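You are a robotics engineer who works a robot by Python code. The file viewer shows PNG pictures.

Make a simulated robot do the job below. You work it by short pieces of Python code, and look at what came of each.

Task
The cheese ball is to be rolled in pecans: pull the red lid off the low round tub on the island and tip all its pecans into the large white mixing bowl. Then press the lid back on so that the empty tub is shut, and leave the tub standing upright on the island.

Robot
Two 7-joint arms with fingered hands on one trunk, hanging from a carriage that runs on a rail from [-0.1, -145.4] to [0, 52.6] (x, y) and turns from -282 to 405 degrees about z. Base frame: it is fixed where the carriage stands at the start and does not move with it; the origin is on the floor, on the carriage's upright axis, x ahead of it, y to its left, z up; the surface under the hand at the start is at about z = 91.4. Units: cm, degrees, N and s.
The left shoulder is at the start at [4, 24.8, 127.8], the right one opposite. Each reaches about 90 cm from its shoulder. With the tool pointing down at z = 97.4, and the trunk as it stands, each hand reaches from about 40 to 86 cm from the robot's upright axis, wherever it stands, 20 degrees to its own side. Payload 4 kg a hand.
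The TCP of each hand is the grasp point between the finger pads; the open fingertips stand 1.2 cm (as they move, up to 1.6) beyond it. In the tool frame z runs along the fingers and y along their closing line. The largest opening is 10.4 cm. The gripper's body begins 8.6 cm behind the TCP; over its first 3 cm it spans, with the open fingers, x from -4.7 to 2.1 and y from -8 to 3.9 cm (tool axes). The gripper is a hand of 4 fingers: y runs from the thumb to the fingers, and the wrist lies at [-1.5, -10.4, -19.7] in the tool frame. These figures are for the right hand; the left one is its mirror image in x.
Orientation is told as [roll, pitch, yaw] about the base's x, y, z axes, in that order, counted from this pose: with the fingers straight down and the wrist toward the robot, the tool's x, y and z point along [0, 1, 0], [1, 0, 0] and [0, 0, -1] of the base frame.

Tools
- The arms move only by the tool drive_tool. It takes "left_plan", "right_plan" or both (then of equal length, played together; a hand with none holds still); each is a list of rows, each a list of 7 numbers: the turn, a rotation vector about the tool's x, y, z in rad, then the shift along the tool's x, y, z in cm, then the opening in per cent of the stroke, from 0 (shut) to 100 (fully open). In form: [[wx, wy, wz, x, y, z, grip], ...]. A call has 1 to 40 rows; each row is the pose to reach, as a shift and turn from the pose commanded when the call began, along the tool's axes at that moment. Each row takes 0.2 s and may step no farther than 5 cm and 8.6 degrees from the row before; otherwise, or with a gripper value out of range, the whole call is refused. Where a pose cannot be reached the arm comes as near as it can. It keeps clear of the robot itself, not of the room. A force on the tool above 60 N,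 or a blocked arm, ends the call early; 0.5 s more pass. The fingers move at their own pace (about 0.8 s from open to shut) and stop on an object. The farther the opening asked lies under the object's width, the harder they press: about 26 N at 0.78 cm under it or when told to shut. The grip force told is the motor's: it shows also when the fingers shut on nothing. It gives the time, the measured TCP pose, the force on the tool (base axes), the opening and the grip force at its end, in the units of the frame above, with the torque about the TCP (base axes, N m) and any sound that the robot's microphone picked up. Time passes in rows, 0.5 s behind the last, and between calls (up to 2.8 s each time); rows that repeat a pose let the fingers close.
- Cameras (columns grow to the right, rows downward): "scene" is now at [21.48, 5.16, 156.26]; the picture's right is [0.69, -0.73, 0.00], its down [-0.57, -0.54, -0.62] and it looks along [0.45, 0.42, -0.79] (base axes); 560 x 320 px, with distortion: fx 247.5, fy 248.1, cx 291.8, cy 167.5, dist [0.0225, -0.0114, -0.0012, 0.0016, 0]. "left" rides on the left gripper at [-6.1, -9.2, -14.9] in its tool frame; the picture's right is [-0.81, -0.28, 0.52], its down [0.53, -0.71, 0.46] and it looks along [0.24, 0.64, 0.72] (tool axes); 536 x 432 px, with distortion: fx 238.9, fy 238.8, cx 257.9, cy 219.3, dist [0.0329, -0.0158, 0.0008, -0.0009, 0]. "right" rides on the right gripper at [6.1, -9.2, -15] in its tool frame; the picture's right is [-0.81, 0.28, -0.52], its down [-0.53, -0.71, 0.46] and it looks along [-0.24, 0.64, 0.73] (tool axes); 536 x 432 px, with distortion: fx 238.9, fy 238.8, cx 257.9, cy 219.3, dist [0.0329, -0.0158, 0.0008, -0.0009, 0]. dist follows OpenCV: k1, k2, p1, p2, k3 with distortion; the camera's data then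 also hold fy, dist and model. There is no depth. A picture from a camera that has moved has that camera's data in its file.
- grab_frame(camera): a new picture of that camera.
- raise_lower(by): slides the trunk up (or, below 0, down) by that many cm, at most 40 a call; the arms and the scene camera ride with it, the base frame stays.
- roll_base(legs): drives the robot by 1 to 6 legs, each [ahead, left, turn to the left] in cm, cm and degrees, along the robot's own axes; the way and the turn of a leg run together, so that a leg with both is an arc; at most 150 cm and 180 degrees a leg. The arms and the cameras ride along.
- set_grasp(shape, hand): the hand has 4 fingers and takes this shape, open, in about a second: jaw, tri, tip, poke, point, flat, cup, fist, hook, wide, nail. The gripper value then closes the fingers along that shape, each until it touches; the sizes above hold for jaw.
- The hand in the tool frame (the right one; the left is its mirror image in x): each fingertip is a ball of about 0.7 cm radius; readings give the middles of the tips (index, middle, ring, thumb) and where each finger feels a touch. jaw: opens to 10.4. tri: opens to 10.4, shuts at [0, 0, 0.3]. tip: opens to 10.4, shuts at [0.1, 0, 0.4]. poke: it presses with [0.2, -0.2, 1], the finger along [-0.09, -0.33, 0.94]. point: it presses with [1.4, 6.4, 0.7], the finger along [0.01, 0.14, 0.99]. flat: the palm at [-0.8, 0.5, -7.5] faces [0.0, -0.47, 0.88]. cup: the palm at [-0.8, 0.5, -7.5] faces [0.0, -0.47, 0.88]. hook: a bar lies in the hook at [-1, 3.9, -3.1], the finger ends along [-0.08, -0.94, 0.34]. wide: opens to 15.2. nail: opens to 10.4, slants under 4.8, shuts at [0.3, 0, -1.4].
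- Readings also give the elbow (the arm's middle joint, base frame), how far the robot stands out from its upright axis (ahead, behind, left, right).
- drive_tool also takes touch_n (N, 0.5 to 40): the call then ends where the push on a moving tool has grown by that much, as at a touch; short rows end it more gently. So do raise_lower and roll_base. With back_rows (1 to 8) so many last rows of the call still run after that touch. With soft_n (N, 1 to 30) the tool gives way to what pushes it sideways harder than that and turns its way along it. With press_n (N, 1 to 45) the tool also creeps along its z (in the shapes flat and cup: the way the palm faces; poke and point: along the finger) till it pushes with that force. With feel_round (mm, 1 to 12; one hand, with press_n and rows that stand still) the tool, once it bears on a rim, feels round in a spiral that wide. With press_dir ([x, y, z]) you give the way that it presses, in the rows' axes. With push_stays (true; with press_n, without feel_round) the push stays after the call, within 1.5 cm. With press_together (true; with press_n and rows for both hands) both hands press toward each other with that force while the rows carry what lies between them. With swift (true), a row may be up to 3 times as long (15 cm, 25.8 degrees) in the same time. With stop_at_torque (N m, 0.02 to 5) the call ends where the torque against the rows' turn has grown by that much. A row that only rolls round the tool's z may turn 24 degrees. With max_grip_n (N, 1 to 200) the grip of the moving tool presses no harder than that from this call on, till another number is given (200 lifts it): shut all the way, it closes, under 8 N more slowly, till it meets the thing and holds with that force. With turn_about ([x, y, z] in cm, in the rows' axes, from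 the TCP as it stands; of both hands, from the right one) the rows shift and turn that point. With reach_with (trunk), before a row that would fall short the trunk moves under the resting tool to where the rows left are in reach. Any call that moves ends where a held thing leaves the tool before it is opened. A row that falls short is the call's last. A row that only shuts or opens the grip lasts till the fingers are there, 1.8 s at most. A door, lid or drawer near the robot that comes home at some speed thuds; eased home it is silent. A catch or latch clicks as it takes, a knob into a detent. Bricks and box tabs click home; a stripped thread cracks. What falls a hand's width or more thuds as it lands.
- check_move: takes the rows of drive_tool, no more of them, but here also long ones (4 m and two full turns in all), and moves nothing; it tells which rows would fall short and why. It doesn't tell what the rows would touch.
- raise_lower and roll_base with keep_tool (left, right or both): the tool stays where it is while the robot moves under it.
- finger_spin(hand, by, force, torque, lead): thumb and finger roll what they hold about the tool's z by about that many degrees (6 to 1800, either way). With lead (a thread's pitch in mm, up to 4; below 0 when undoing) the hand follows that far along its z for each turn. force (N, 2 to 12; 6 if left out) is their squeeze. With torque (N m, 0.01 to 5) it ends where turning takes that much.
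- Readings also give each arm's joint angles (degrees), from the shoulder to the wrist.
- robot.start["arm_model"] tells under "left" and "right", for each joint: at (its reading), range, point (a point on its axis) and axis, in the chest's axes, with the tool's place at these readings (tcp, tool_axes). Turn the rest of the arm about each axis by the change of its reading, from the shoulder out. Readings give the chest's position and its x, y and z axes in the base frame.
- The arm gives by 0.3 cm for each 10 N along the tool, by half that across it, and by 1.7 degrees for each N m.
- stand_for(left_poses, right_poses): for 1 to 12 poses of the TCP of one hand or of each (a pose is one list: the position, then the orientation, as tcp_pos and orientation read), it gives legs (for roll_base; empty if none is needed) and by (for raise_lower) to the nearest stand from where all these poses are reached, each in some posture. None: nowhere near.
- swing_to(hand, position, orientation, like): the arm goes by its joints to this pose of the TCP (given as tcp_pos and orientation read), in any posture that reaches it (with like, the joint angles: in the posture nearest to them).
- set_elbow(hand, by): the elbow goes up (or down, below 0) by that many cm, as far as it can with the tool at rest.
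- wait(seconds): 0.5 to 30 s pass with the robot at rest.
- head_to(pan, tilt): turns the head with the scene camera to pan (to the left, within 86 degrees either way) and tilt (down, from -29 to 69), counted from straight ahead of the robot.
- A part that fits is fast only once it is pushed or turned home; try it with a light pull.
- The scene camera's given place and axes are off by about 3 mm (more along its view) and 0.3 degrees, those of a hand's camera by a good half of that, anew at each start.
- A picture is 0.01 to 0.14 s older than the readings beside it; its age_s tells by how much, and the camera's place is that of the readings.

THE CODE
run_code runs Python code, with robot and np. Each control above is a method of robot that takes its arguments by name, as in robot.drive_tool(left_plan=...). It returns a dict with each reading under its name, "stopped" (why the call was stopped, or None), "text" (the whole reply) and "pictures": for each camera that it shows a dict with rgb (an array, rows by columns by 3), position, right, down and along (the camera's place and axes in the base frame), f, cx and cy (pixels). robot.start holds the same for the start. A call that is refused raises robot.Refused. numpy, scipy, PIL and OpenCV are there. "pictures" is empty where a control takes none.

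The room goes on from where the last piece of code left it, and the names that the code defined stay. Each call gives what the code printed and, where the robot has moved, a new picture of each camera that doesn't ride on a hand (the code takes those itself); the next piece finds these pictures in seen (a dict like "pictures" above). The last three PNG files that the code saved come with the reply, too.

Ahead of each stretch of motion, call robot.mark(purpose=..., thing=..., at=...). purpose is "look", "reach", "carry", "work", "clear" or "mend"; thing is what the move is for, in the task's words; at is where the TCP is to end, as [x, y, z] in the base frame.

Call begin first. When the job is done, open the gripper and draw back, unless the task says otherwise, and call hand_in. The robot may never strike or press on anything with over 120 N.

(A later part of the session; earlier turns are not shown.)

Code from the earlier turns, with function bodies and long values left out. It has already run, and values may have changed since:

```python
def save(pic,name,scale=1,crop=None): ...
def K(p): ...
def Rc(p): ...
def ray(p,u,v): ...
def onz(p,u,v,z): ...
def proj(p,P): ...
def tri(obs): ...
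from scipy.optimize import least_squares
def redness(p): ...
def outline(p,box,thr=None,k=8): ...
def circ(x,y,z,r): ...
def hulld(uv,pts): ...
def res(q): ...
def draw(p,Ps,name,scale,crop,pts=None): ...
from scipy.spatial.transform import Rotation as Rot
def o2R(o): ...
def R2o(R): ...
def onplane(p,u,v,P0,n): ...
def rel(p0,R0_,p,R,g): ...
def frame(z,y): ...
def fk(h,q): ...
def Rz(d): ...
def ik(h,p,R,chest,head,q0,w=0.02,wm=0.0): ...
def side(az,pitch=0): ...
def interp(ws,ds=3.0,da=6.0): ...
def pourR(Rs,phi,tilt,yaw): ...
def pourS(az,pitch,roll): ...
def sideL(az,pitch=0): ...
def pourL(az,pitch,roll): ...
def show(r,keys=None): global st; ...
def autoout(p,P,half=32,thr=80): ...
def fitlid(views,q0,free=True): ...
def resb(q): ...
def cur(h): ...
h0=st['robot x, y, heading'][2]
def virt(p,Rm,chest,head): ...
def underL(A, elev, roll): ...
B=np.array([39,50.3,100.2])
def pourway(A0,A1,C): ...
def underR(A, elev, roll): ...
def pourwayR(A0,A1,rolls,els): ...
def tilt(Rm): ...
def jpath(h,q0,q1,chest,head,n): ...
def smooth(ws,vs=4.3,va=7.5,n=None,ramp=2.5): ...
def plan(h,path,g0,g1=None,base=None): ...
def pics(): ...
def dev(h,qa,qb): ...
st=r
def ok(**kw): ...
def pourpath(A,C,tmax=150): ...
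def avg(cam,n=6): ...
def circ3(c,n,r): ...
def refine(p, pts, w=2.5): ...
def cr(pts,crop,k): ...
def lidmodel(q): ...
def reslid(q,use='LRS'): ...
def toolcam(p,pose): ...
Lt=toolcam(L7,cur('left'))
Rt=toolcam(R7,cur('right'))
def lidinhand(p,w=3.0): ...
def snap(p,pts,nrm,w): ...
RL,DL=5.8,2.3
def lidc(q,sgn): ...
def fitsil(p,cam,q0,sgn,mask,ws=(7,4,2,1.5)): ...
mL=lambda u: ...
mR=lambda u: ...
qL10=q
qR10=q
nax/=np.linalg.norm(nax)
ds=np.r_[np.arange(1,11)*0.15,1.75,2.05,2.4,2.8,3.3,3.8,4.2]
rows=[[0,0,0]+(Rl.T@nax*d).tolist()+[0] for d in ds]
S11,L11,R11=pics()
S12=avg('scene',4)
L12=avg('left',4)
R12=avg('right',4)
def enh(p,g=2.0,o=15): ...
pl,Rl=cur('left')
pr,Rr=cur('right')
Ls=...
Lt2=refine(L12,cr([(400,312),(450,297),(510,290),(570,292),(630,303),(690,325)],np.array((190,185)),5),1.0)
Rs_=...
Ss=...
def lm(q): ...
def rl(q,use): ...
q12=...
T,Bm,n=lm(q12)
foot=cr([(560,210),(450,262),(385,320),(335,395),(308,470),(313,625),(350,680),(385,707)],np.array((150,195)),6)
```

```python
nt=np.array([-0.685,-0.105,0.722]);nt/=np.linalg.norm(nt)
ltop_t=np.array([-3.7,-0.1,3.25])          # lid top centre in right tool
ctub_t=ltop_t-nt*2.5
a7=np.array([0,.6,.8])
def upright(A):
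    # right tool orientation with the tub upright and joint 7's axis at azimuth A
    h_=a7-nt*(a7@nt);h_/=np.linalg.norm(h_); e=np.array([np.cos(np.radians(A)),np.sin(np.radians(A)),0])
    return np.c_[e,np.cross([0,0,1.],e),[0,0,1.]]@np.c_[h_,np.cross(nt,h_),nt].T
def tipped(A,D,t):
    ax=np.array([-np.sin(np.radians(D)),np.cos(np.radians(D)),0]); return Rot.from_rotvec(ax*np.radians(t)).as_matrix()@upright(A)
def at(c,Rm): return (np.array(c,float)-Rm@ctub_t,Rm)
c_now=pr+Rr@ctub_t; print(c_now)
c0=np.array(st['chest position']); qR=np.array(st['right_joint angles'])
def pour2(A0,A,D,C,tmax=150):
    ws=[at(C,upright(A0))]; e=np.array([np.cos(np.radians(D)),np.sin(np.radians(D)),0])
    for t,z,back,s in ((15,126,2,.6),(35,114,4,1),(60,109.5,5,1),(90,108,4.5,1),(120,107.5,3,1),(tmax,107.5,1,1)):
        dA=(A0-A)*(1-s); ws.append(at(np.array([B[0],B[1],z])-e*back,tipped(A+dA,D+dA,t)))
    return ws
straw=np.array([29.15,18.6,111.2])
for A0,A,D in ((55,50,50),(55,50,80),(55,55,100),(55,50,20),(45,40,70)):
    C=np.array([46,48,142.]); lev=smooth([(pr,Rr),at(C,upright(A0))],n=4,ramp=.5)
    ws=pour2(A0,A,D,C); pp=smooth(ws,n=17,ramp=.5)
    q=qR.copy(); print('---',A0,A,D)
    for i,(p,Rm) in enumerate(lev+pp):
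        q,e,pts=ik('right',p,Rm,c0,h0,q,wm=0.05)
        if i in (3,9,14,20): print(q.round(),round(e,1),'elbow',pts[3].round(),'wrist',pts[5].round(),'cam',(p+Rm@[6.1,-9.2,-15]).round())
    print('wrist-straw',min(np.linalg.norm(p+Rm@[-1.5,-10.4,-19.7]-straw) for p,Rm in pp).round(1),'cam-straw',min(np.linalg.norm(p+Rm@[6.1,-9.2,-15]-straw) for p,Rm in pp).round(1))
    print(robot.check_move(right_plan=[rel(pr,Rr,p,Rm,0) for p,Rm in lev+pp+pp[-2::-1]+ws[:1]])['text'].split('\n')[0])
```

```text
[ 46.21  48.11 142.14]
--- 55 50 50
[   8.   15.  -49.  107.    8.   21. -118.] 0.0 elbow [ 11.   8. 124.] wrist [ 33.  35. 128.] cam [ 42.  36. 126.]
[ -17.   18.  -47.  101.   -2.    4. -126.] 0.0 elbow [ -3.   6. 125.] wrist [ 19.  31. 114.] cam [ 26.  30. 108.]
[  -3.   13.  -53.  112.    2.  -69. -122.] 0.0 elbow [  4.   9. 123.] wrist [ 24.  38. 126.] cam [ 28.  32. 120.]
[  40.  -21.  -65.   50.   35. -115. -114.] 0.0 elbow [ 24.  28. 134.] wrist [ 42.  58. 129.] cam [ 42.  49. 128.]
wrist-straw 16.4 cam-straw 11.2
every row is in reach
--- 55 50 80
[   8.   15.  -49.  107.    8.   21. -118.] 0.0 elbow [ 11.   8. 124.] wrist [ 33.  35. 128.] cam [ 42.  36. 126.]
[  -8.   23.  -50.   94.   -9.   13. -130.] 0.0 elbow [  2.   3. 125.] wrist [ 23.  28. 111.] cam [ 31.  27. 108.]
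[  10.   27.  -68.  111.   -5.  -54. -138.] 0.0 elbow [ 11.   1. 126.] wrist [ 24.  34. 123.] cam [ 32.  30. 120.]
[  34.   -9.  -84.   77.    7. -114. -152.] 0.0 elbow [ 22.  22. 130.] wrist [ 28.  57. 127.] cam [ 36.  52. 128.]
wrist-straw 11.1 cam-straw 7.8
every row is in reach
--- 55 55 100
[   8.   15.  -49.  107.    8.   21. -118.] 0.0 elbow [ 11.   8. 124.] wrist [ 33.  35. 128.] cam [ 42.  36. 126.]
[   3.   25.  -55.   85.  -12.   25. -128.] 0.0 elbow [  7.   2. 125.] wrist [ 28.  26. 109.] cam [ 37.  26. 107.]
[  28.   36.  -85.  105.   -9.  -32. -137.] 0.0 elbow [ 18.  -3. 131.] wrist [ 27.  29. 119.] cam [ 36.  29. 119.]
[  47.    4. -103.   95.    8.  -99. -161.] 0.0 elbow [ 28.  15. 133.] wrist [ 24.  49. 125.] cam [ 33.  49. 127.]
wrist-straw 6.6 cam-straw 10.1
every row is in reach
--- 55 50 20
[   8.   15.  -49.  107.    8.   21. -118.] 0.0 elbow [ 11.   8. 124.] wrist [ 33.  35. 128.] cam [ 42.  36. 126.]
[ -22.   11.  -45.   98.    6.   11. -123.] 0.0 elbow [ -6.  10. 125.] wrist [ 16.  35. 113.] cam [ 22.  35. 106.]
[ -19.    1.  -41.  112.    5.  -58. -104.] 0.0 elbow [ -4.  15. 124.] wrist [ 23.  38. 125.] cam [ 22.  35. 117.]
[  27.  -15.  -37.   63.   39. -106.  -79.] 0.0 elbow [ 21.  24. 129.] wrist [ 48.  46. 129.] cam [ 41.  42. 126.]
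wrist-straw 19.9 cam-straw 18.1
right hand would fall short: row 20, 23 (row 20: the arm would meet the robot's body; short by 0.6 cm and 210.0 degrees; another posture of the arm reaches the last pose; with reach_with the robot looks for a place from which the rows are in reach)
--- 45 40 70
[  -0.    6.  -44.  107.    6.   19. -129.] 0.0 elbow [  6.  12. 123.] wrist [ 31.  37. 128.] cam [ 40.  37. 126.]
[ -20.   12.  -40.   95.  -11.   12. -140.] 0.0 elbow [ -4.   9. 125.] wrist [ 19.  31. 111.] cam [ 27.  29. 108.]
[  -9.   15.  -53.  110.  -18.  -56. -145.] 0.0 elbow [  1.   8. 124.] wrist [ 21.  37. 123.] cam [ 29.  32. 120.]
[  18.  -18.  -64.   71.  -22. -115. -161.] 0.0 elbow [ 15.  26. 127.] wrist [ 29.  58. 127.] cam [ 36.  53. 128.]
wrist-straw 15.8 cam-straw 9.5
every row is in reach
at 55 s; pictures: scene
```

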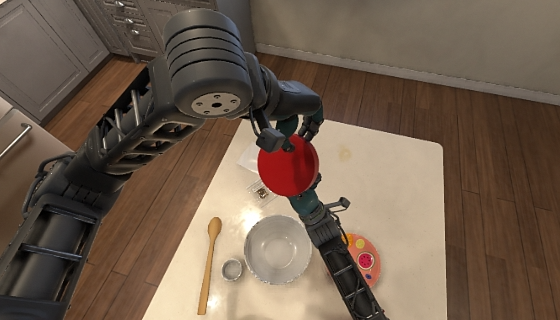

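```python
C=np.array([46,48,142.]); Rlid=o2R([0,0,-30]); hov=C+[0,0,2.5+4.0]-Rlid[:,0]*0.5
rp=[(pr,Rr)]*3+smooth([(pr,Rr),at(C,upright(55))],va=4.0); n=len(rp)
lp=smooth([(pl,Rl),(pl+[0.3,-0.2,2.2],Rl)],n=4,ramp=1); lp+=smooth([lp[-1],(hov,Rlid)],n=n-4)
lrows=plan('left',lp,90); lrows[0][6]=45; lrows[1][6]=65
rrows=plan('right',rp,0)
if ok(left_plan=lrows,right_plan=rrows):
    robot.mark(purpose='mend',thing='tub, stood upright again in the right hand',at=rp[-1][0].tolist())
    show(robot.drive_tool(left_plan=lrows,right_plan=rrows))
S13,L13,R13=pics(); save(enh(R13),'r.png',5,(150,195,360,385)); save(enh(L13,1.5,5),'l.png',4,(190,185,410,410)); save(S13,'s.png',8,(235,105,365,220))
```

```text
stopped: None
time_s: 61.9
left_tcp_pos: [45.67, 47.4, 148.41]
left_orientation: [-0.3, 0.2, -30.1]
left_wrist_force: [0.2, 0.1, -0.3]
left_wrist_torque: [0.0, -0.02, 0.02]
left_width: 13.73
left_gripper_force: 0.2
left_fingertips: [[-0.56, 7.48, -0.72], [1.13, 7.48, -0.69], [2.84, 7.59, -1.04], [0.05, -7.63, -0.82]]
left_joint angles: [67.1, 36.3, -43.3, 124.1, 64.3, -99.9, 38.6]
left_elbow: [29.75, 81.09, 147.1]
right_tcp_pos: [46.51, 47.59, 139.76]
right_orientation: [-136.4, 6.0, 94.9]
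right_wrist_force: [0.2, -0.4, -0.1]
right_wrist_torque: [-0.03, 0.02, 0.01]
right_width: 9.27
right_gripper_force: 26.0
right_fingertips: [[0.83, 4.11, 0.58], [-1.33, 5.45, 0.4], [-2.87, 5.14, 0.05], [0.13, -5.2, 0.36]]
right_touch: [[0.26, 4.59, 1.18], [-1.21, 5.0, 0.43], [-2.8, 4.86, 0.16], [0.12, -4.81, -0.06]]
right_joint angles: [7.4, 15.0, -48.5, 107.1, 8.1, 20.6, -118.2]
right_elbow: [10.53, 7.48, 124.55]
left joints allow a turn about the tool's z of: [200.0, -160.0]
right joints allow a turn about the tool's z of: [140.0, -40.0]
robot x, y, heading: [0.2, 38.72, 0.4]
chest position: [0.05, 38.42, 155.61]
head pan, tilt: [15.1, 59.9]
at 62 s; pictures: scene, r.png, l.png, s.png
```

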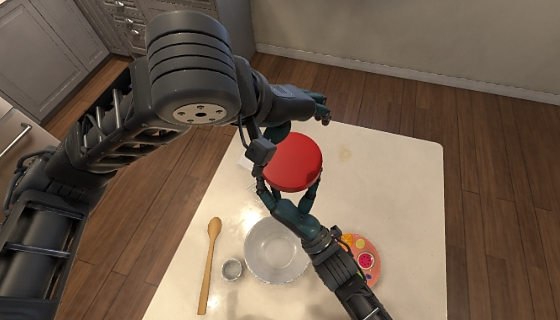

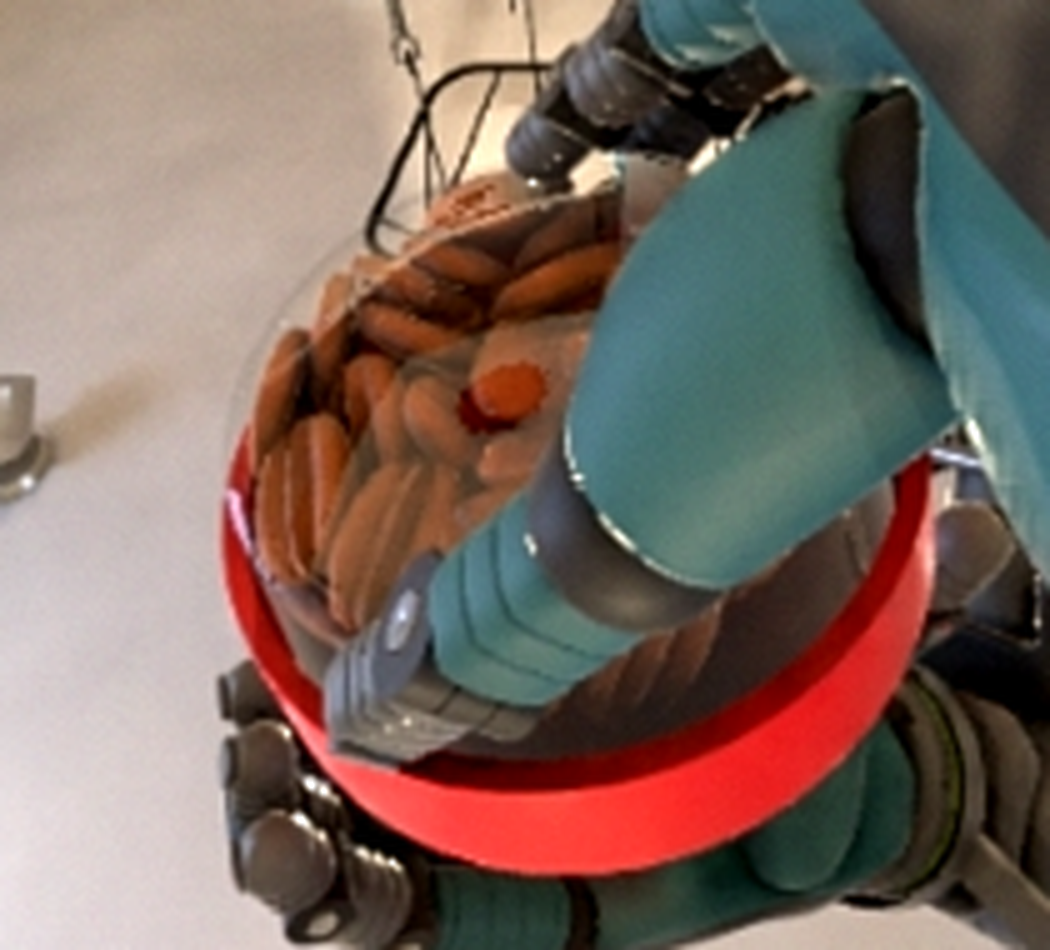

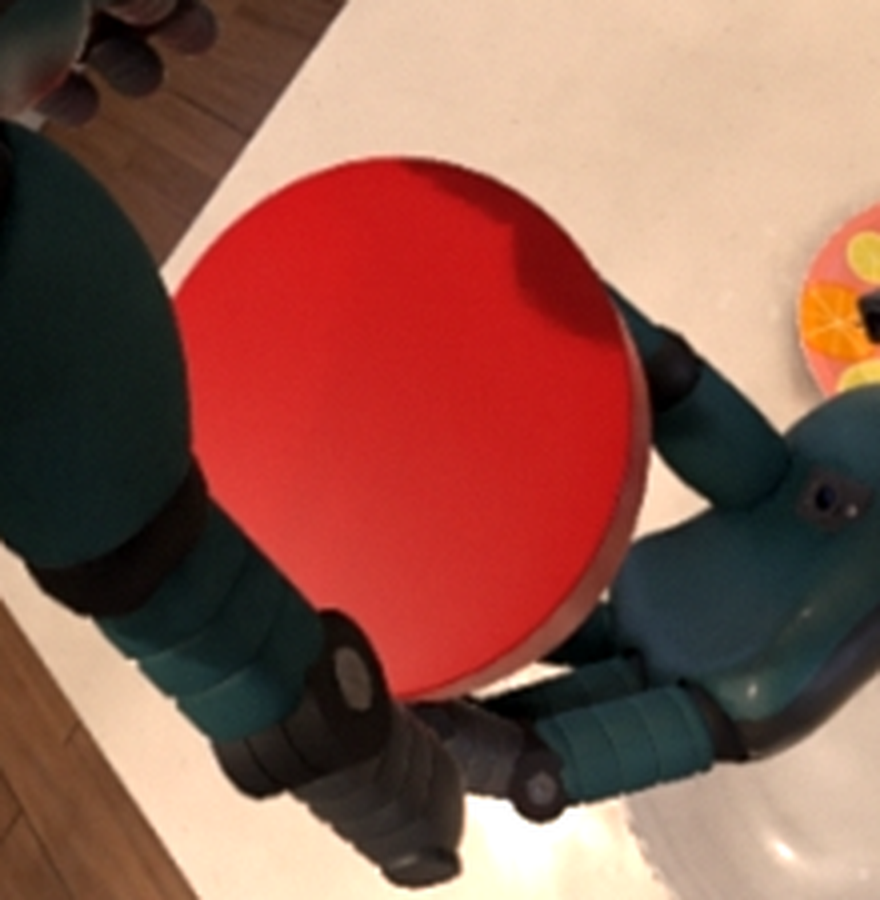

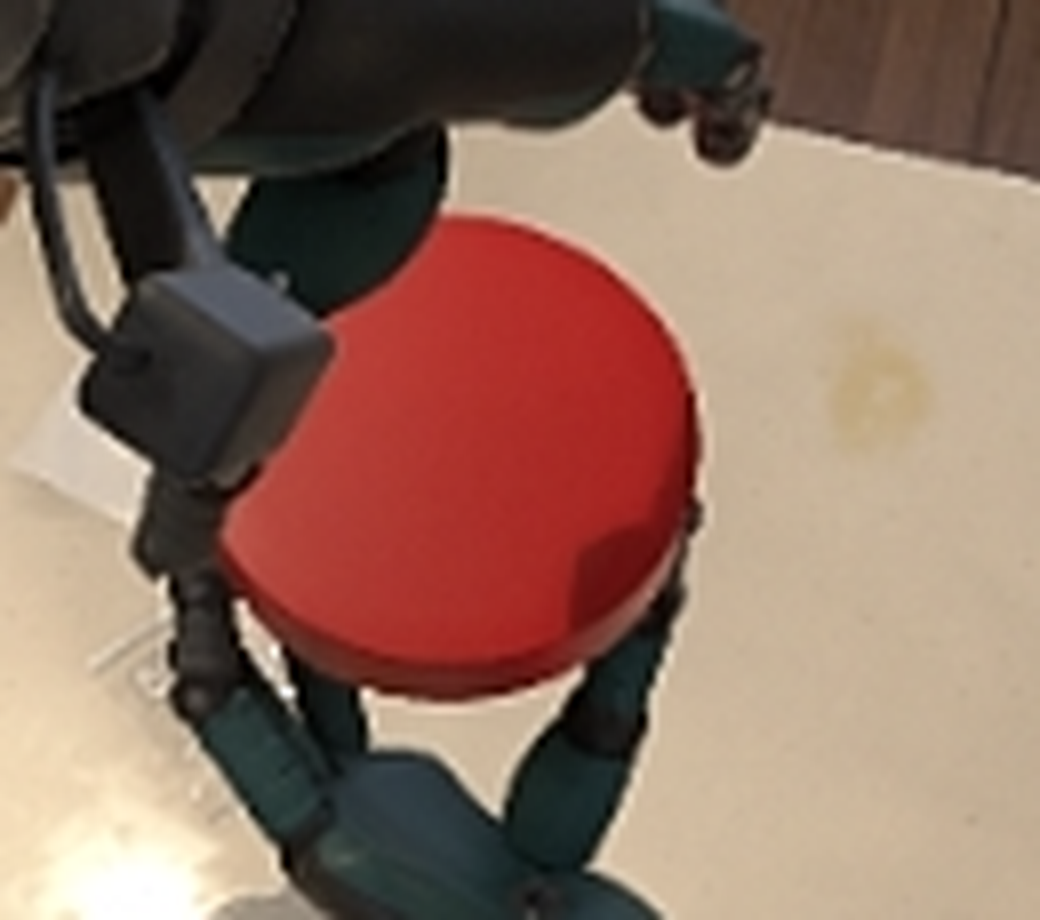

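```python
pl,Rl=cur('left'); pr,Rr=cur('right')
mL2=lambda u:((u[:,0]>238)&(u[:,1]<300))|((u[:,0]>305)&(u[:,1]>=300))
qa,e,s=fitsil(L13,Lt,np.r_[Rl.T@(C+[0,0,2.5]-pl),0,0],1,mL2); wa=pl+Rl@qa[:3]; na=-Rl@np.r_[qa[3:],1]
print('L',wa,np.degrees(na[:2]),s,len(e)); draw(dict(Lt,rgb=L13['rgb']),lidc(qa,1),'l.png',4,(190,185,410,410),e)
mR2=lambda u:((u[:,0]<212)&(u[:,1]>292))|((u[:,0]>234)&(u[:,1]>300))
for nm,p in (('R12',R12),('R13',R13)):
    qb,e,s=fitsil(p,Rt,np.r_[ltop_t,nt[:2]/nt[2]],-1,mR2); nb=np.r_[qb[3:],1];nb/=np.linalg.norm(nb)
    print(nm,qb[:3],nb,'world',pr+Rr@qb[:3],np.degrees((Rr@nb)[:2]),s,len(e))
draw(dict(Rt,rgb=R13['rgb']),lidc(qb,-1),'r.png',5,(150,195,360,385),e)
mS=lambda u:(u[:,0]>292)|(u[:,1]>178)
qs,e,s=fitsil(S13,S13,np.r_[wa,0,0],-1,mS,ws=(3,2,1.5)); print('S',qs[:3],np.degrees(qs[3:]),s,len(e))
```

```text
L [ 45.94  47.93 144.23] [-4.43 -1.52] 0.2605645469769906 68
R12 [-3.79 -0.32  3.23] [-0.68 -0.07  0.73] world [ 45.97  47.74 144.72] [0.75 2.16] 0.21095066544460045 45
R13 [-3.64 -0.42  3.2 ] [-0.72 -0.16  0.67] world [ 46.08  47.64 144.6 ] [-3.05 -3.29] 0.20336835283495863 39
S [ 45.76  47.2  144.77] [-3.69 -3.26] 0.30554273786915276 74
at 62 s; pictures: l.png, r.png
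```

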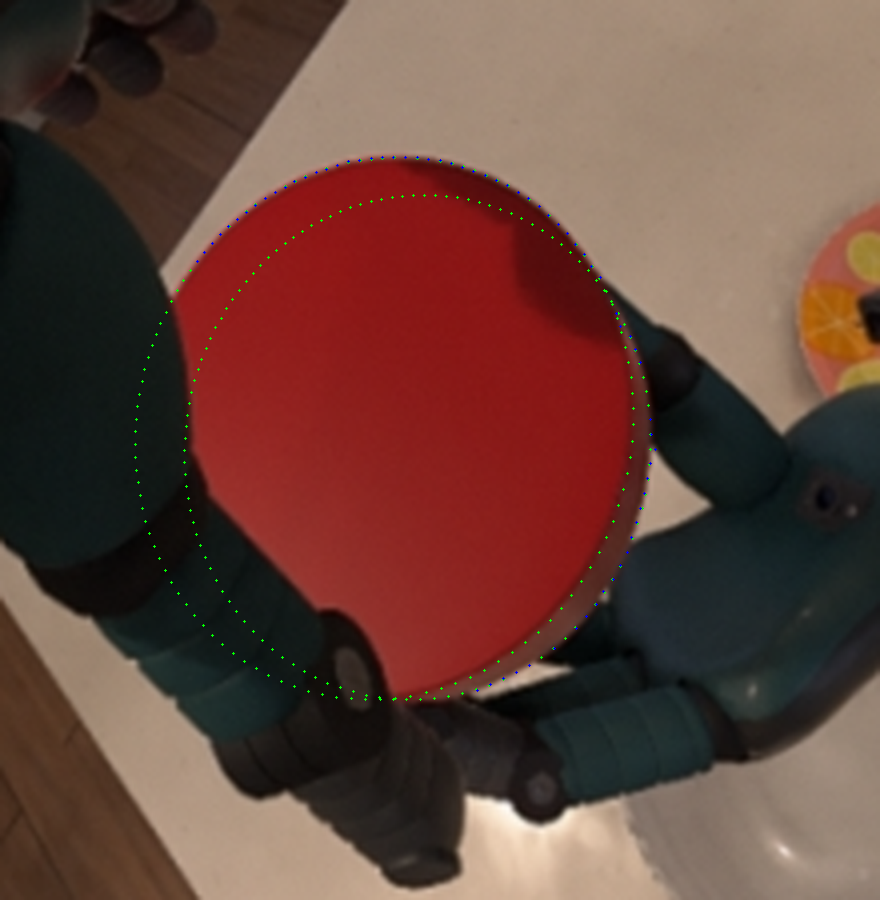

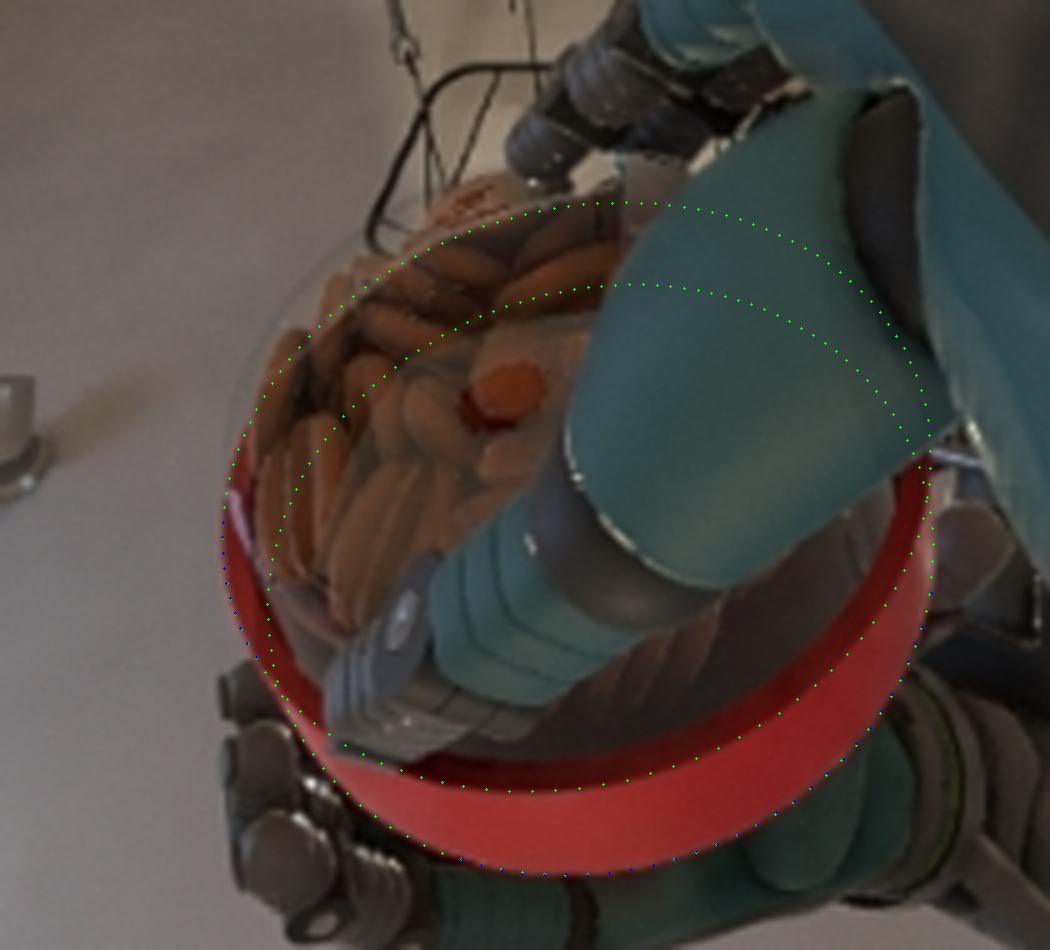

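```python
nl=np.array([-0.068,-0.035,1]);nl/=np.linalg.norm(nl)
Rg2=frame(-nl,Rlid[:,1]); pg2=np.array([45.95,47.88,144.25])-Rg2@np.array([0.42,0.05,-1.1])
lp=smooth([(pl,Rl),(pg2+nl*2,Rg2),(pg2,Rg2)],vs=1.3,va=2)
rows=plan('left',lp,90,84); rows+=[rows[-1][:6]+[79],rows[-1][:6]+[0],rows[-1][:6]+[0],rows[-1][:6]+[0]]
if ok(left_plan=rows):
    robot.mark(purpose='mend',thing='red lid, gripped again',at=pg2.tolist())
    show(robot.drive_tool(left_plan=rows,max_grip_n=10))
S14,L14,R14=pics(); save(enh(R14),'r.png',5,(150,195,360,385)); save(enh(L14,1.5,5),'l.png',4,(175,175,385,385))
print(fitsil(L14,Lt,[.4,0,-1.1,0,0],1,mL)[0],fitsil(R14,Rt,qb,-1,mR2)[0],qb)
```

```text
stopped: None
time_s: 68.3
left_tcp_pos: [45.93, 47.81, 143.25]
left_orientation: [3.9, -2.6, -30.2]
left_wrist_force: [-0.8, -0.2, 0.3]
left_mean force: [-0.12, 0.13, 0.45]
left_wrist_torque: [0.01, -0.04, 0.03]
left_width: 11.97
left_gripper_force: 8.9
left_fingertips: [[-0.66, 6.54, -0.22], [1.13, 6.47, -0.04], [2.68, 6.3, -0.21], [-0.11, -6.08, -0.1]]
left_touch: [[-0.57, 6.07, -0.76], [1.08, 6.03, -0.21], [2.5, 5.66, -0.17], [0.07, -5.45, -0.66]]
left_joint angles: [60.9, 40.2, -47.4, 129.4, 54.9, -94.3, 38.0]
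left_elbow: [27.77, 82.73, 144.65]
right_tcp_pos: [46.4, 47.67, 139.63]
right_orientation: [-136.4, 6.1, 94.9]
right_wrist_force: [0.8, 0.0, -2.0]
right_mean force: [0.08, -0.02, -1.47]
right_wrist_torque: [0.02, 0.03, 0.0]
right_width: 9.27
right_gripper_force: 25.6
right_fingertips: [[0.83, 4.11, 0.58], [-1.33, 5.45, 0.4], [-2.87, 5.14, 0.05], [0.13, -5.2, 0.36]]
right_touch: [[0.38, 4.58, 1.28], [-1.14, 5.01, 0.42], [-2.83, 4.78, 0.15], [0.23, -4.81, 0.02]]
right_joint angles: [7.4, 15.0, -48.5, 107.1, 8.1, 20.7, -118.3]
right_elbow: [10.53, 7.48, 124.55]
left joints allow a turn about the tool's z of: [210.0, -150.0]
robot x, y, heading: [0.2, 38.72, 0.4]
chest position: [0.05, 38.43, 155.61]
head pan, tilt: [15.1, 59.9]
[ 0.38  0.11 -0.97 -0.01 -0.02] [-3.49 -0.4   3.12 -1.12 -0.23] [-3.64 -0.42  3.2  -1.07 -0.23]
at 69 s; pictures: scene, r.png, l.png
```

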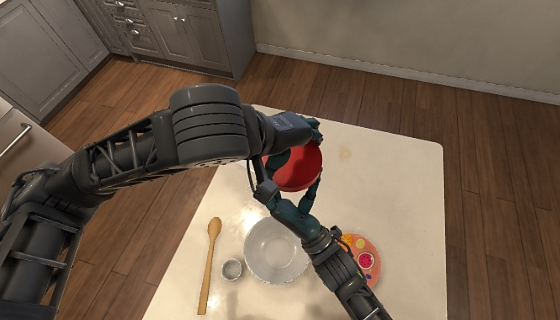

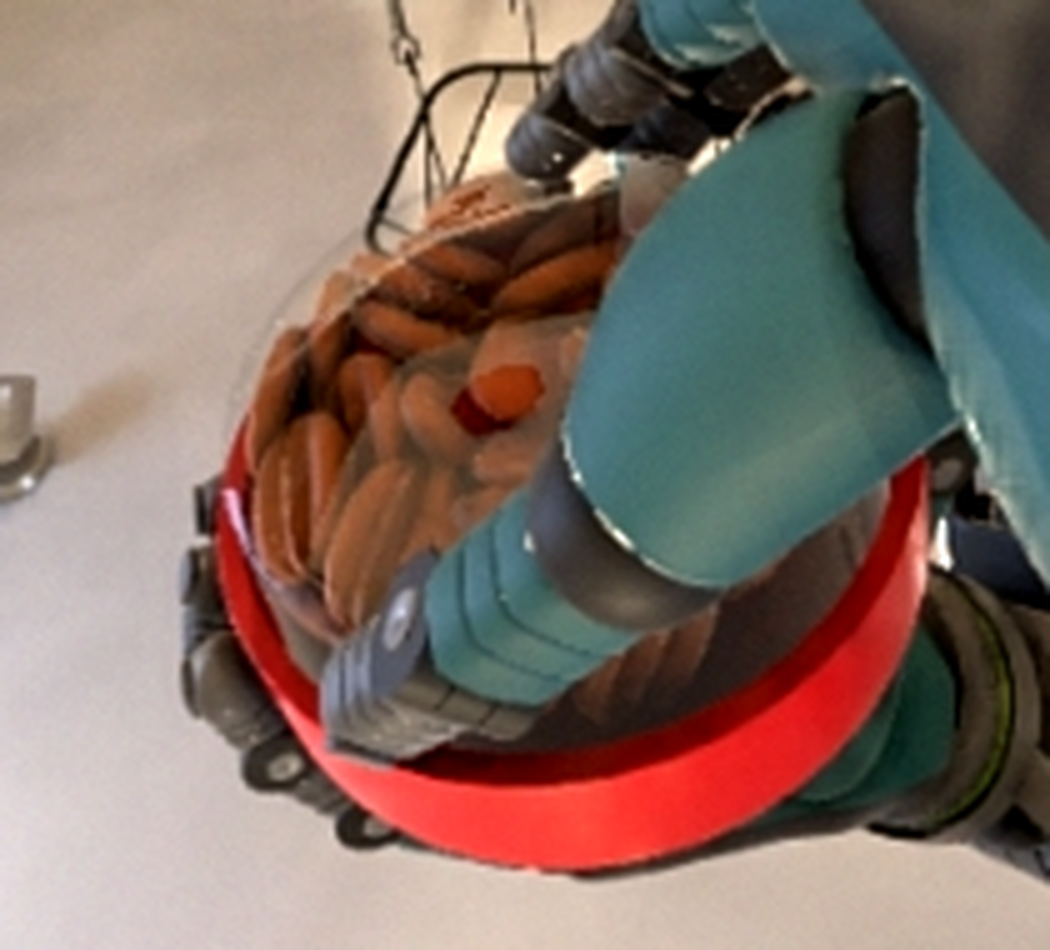

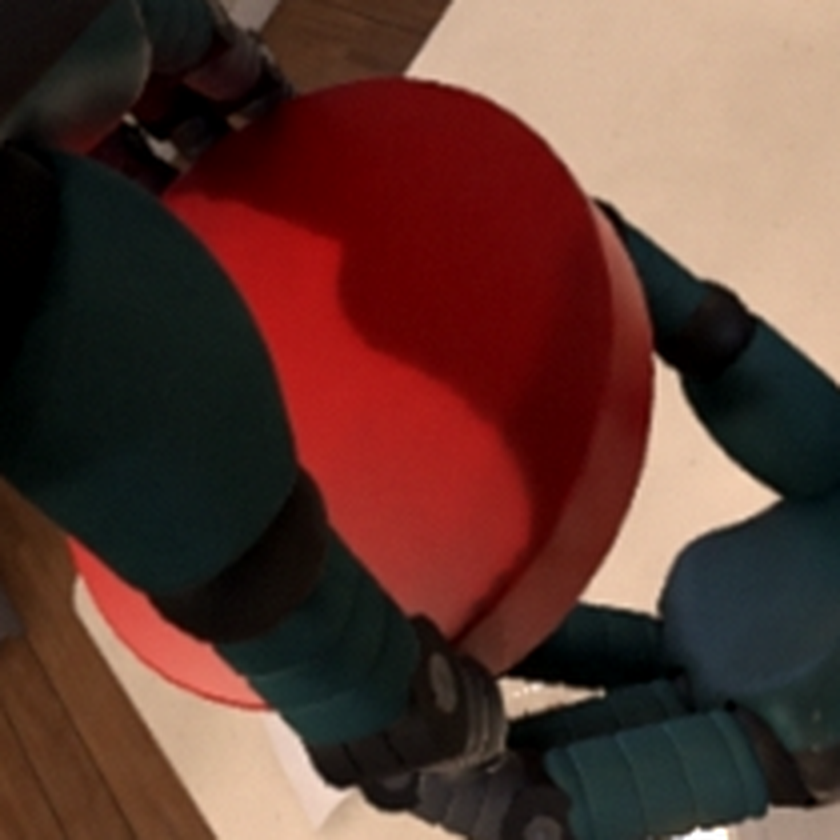

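```python
ref2=dict(left=cur('left'),right=cur('right'),L=L14,R=R14)
pl,Rl=cur('left')
rows=[[0,0,0,0,0,-d,0] for d in (0.15,0.35,0.6,0.85,1.1)]
robot.mark(purpose='work',thing='red lid, lifted off the tub',at=(pl+nl*5).tolist())
show(robot.drive_tool(left_plan=rows,touch_n=3))
S15,L15,R15=pics(); save(enh(R15),'r.png',5,(150,195,360,385)); save(enh(L15,1.5,5),'l.png',4,(175,175,385,385))
print(fitsil(L15,Lt,[.4,0,-1.1,0,0],1,mL)[0])
```

```text
stopped: None
time_s: 70.1
left_tcp_pos: [45.84, 47.6, 144.29]
left_orientation: [4.0, -2.5, -30.3]
left_wrist_force: [0.0, -0.3, 0.1]
left_wrist_torque: [0.0, 0.01, 0.02]
left_width: 11.79
left_gripper_force: 10.2
left_fingertips: [[-0.62, 6.61, -0.29], [1.09, 6.56, 0.04], [2.77, 6.19, 0.02], [-0.06, -6.14, -0.02]]
left_touch: [[-0.47, 6.14, -0.8], [1.04, 6.03, -0.23], [2.55, 5.67, -0.23], [0.05, -5.69, -0.7]]
left_joint angles: [62.2, 39.4, -47.0, 129.0, 55.9, -95.6, 38.2]
left_elbow: [28.08, 82.41, 145.23]
right_tcp_pos: [46.4, 47.68, 139.65]
right_orientation: [-136.4, 6.1, 94.9]
right_wrist_force: [0.1, 0.8, -1.4]
right_wrist_torque: [-0.01, -0.03, 0.04]
right_width: 9.27
right_gripper_force: 25.6
right_fingertips: [[0.83, 4.11, 0.58], [-1.33, 5.45, 0.4], [-2.87, 5.14, 0.05], [0.13, -5.2, 0.36]]
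right_touch: [[0.37, 4.64, 1.21], [-1.15, 5.06, 0.41], [-2.85, 4.7, 0.06], [0.25, -4.82, -0.02]]
right_joint angles: [7.4, 15.0, -48.5, 107.1, 8.0, 20.7, -118.3]
right_elbow: [10.45, 7.7, 124.27]
left joints allow a turn about the tool's z of: [210.0, -150.0]
robot x, y, heading: [0.2, 38.72, 0.4]
chest position: [0.04, 38.43, 155.61]
head pan, tilt: [15.1, 59.9]
[ 0.39  0.08 -0.91 -0.02 -0.02]
at 70 s; pictures: scene, r.png, l.png
```

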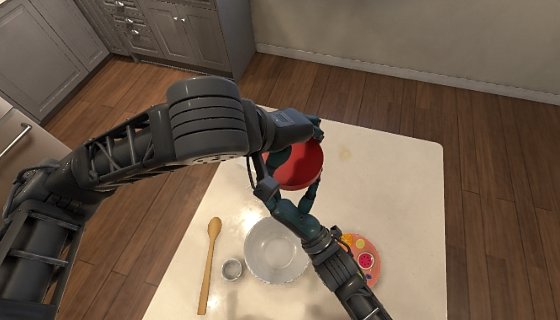

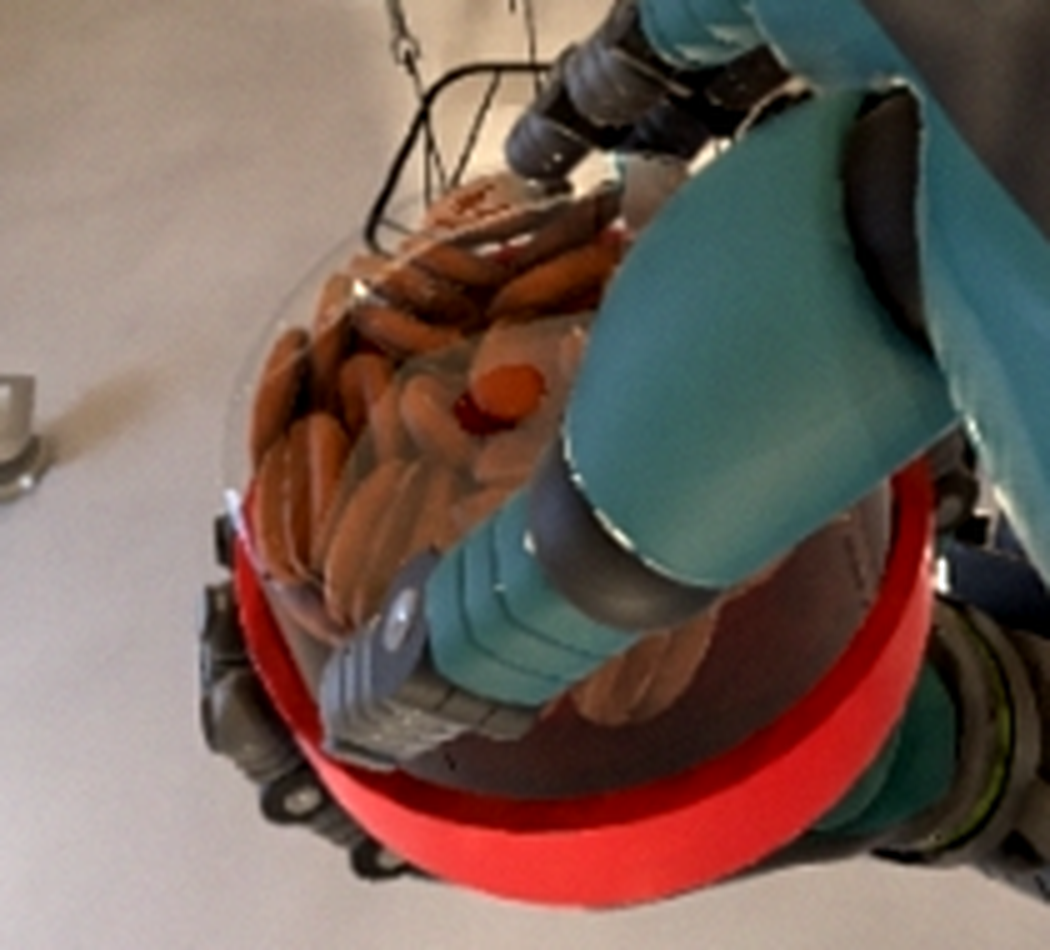

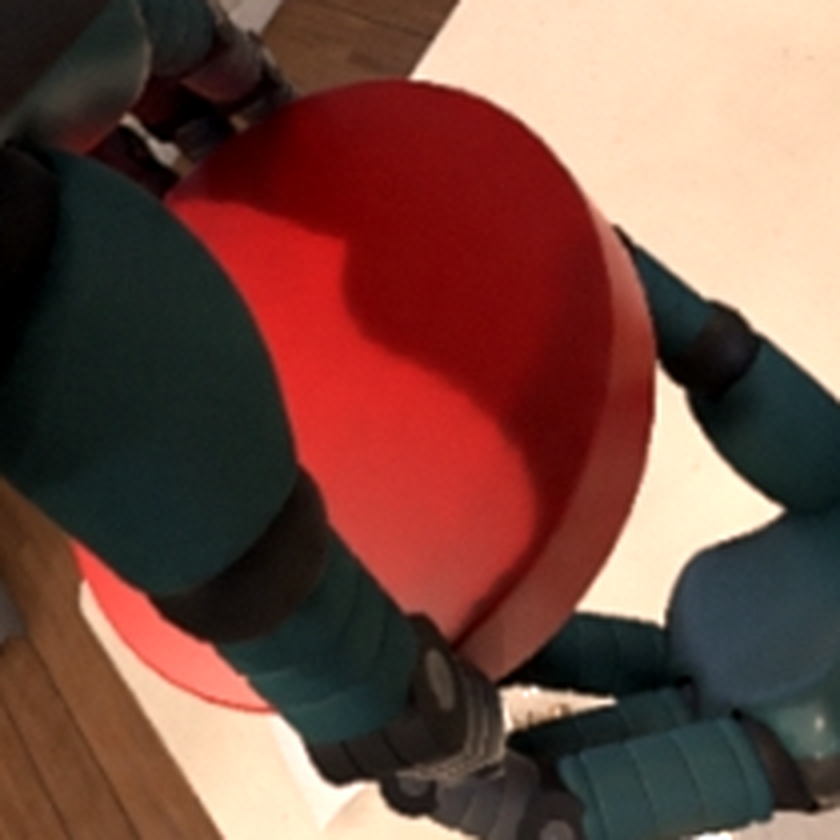

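```python
pl,Rl=cur('left'); side_p=np.array([52,64,149.5]); Rside=o2R([0,0,-50])
lp=smooth([(pl,Rl),(pl+nl*2.0,Rl),(pl+nl*4.2+[0.3,1,0],Rl),(side_p,Rside)],vs=2.6,va=4,ramp=4)
rows=plan('left',lp,0); print(len(rows))
if ok(left_plan=rows):
    robot.mark(purpose='carry',thing='red lid, held aside',at=side_p.tolist())
    show(robot.drive_tool(left_plan=rows))
S16,L16,R16=pics(); save(enh(R16),'r.png',5,(150,195,360,385)); save(L16,'l.png',2); save(S16,'s.png',8,(225,115,365,295))
```

```text
13
stopped: None
time_s: 76.2
left_tcp_pos: [51.89, 64.04, 149.33]
left_orientation: [-0.1, 0.1, -49.8]
left_wrist_force: [0.0, -0.7, -0.2]
left_wrist_torque: [0.02, -0.03, 0.03]
left_width: 11.79
left_gripper_force: 10.0
left_fingertips: [[-0.62, 6.61, -0.29], [1.09, 6.42, -0.06], [2.61, 6.21, -0.15], [-0.03, -6.19, 0.01]]
left_touch: [[-0.5, 5.97, -0.65], [1.1, 5.96, -0.37], [2.46, 5.71, -0.14], [-0.03, -5.64, -0.8]]
left_joint angles: [59.7, 52.2, -28.6, 106.1, 85.8, -92.7, -7.7]
left_elbow: [22.86, 88.21, 147.32]
right_tcp_pos: [46.39, 47.68, 139.64]
right_orientation: [-136.4, 6.1, 94.9]
right_wrist_force: [0.6, 0.5, -1.3]
right_wrist_torque: [0.02, 0.01, -0.01]
right_width: 9.27
right_gripper_force: 25.5
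right_fingertips: [[0.83, 4.11, 0.58], [-1.33, 5.45, 0.4], [-2.87, 5.14, 0.05], [0.13, -5.2, 0.36]]
right_touch: [[0.31, 4.67, 1.22], [-1.27, 5.02, 0.46], [-2.82, 4.73, 0.04], [0.23, -4.79, 0.07]]
right_joint angles: [7.4, 15.0, -48.5, 107.1, 8.0, 20.7, -118.3]
right_elbow: [10.53, 7.76, 124.06]
left joints allow a turn about the tool's z of: [150.0, -190.0]
robot x, y, heading: [0.2, 38.72, 0.4]
chest position: [0.04, 38.43, 155.61]
head pan, tilt: [15.1, 59.9]
at 77 s; pictures: scene, r.png, l.png, s.png
```

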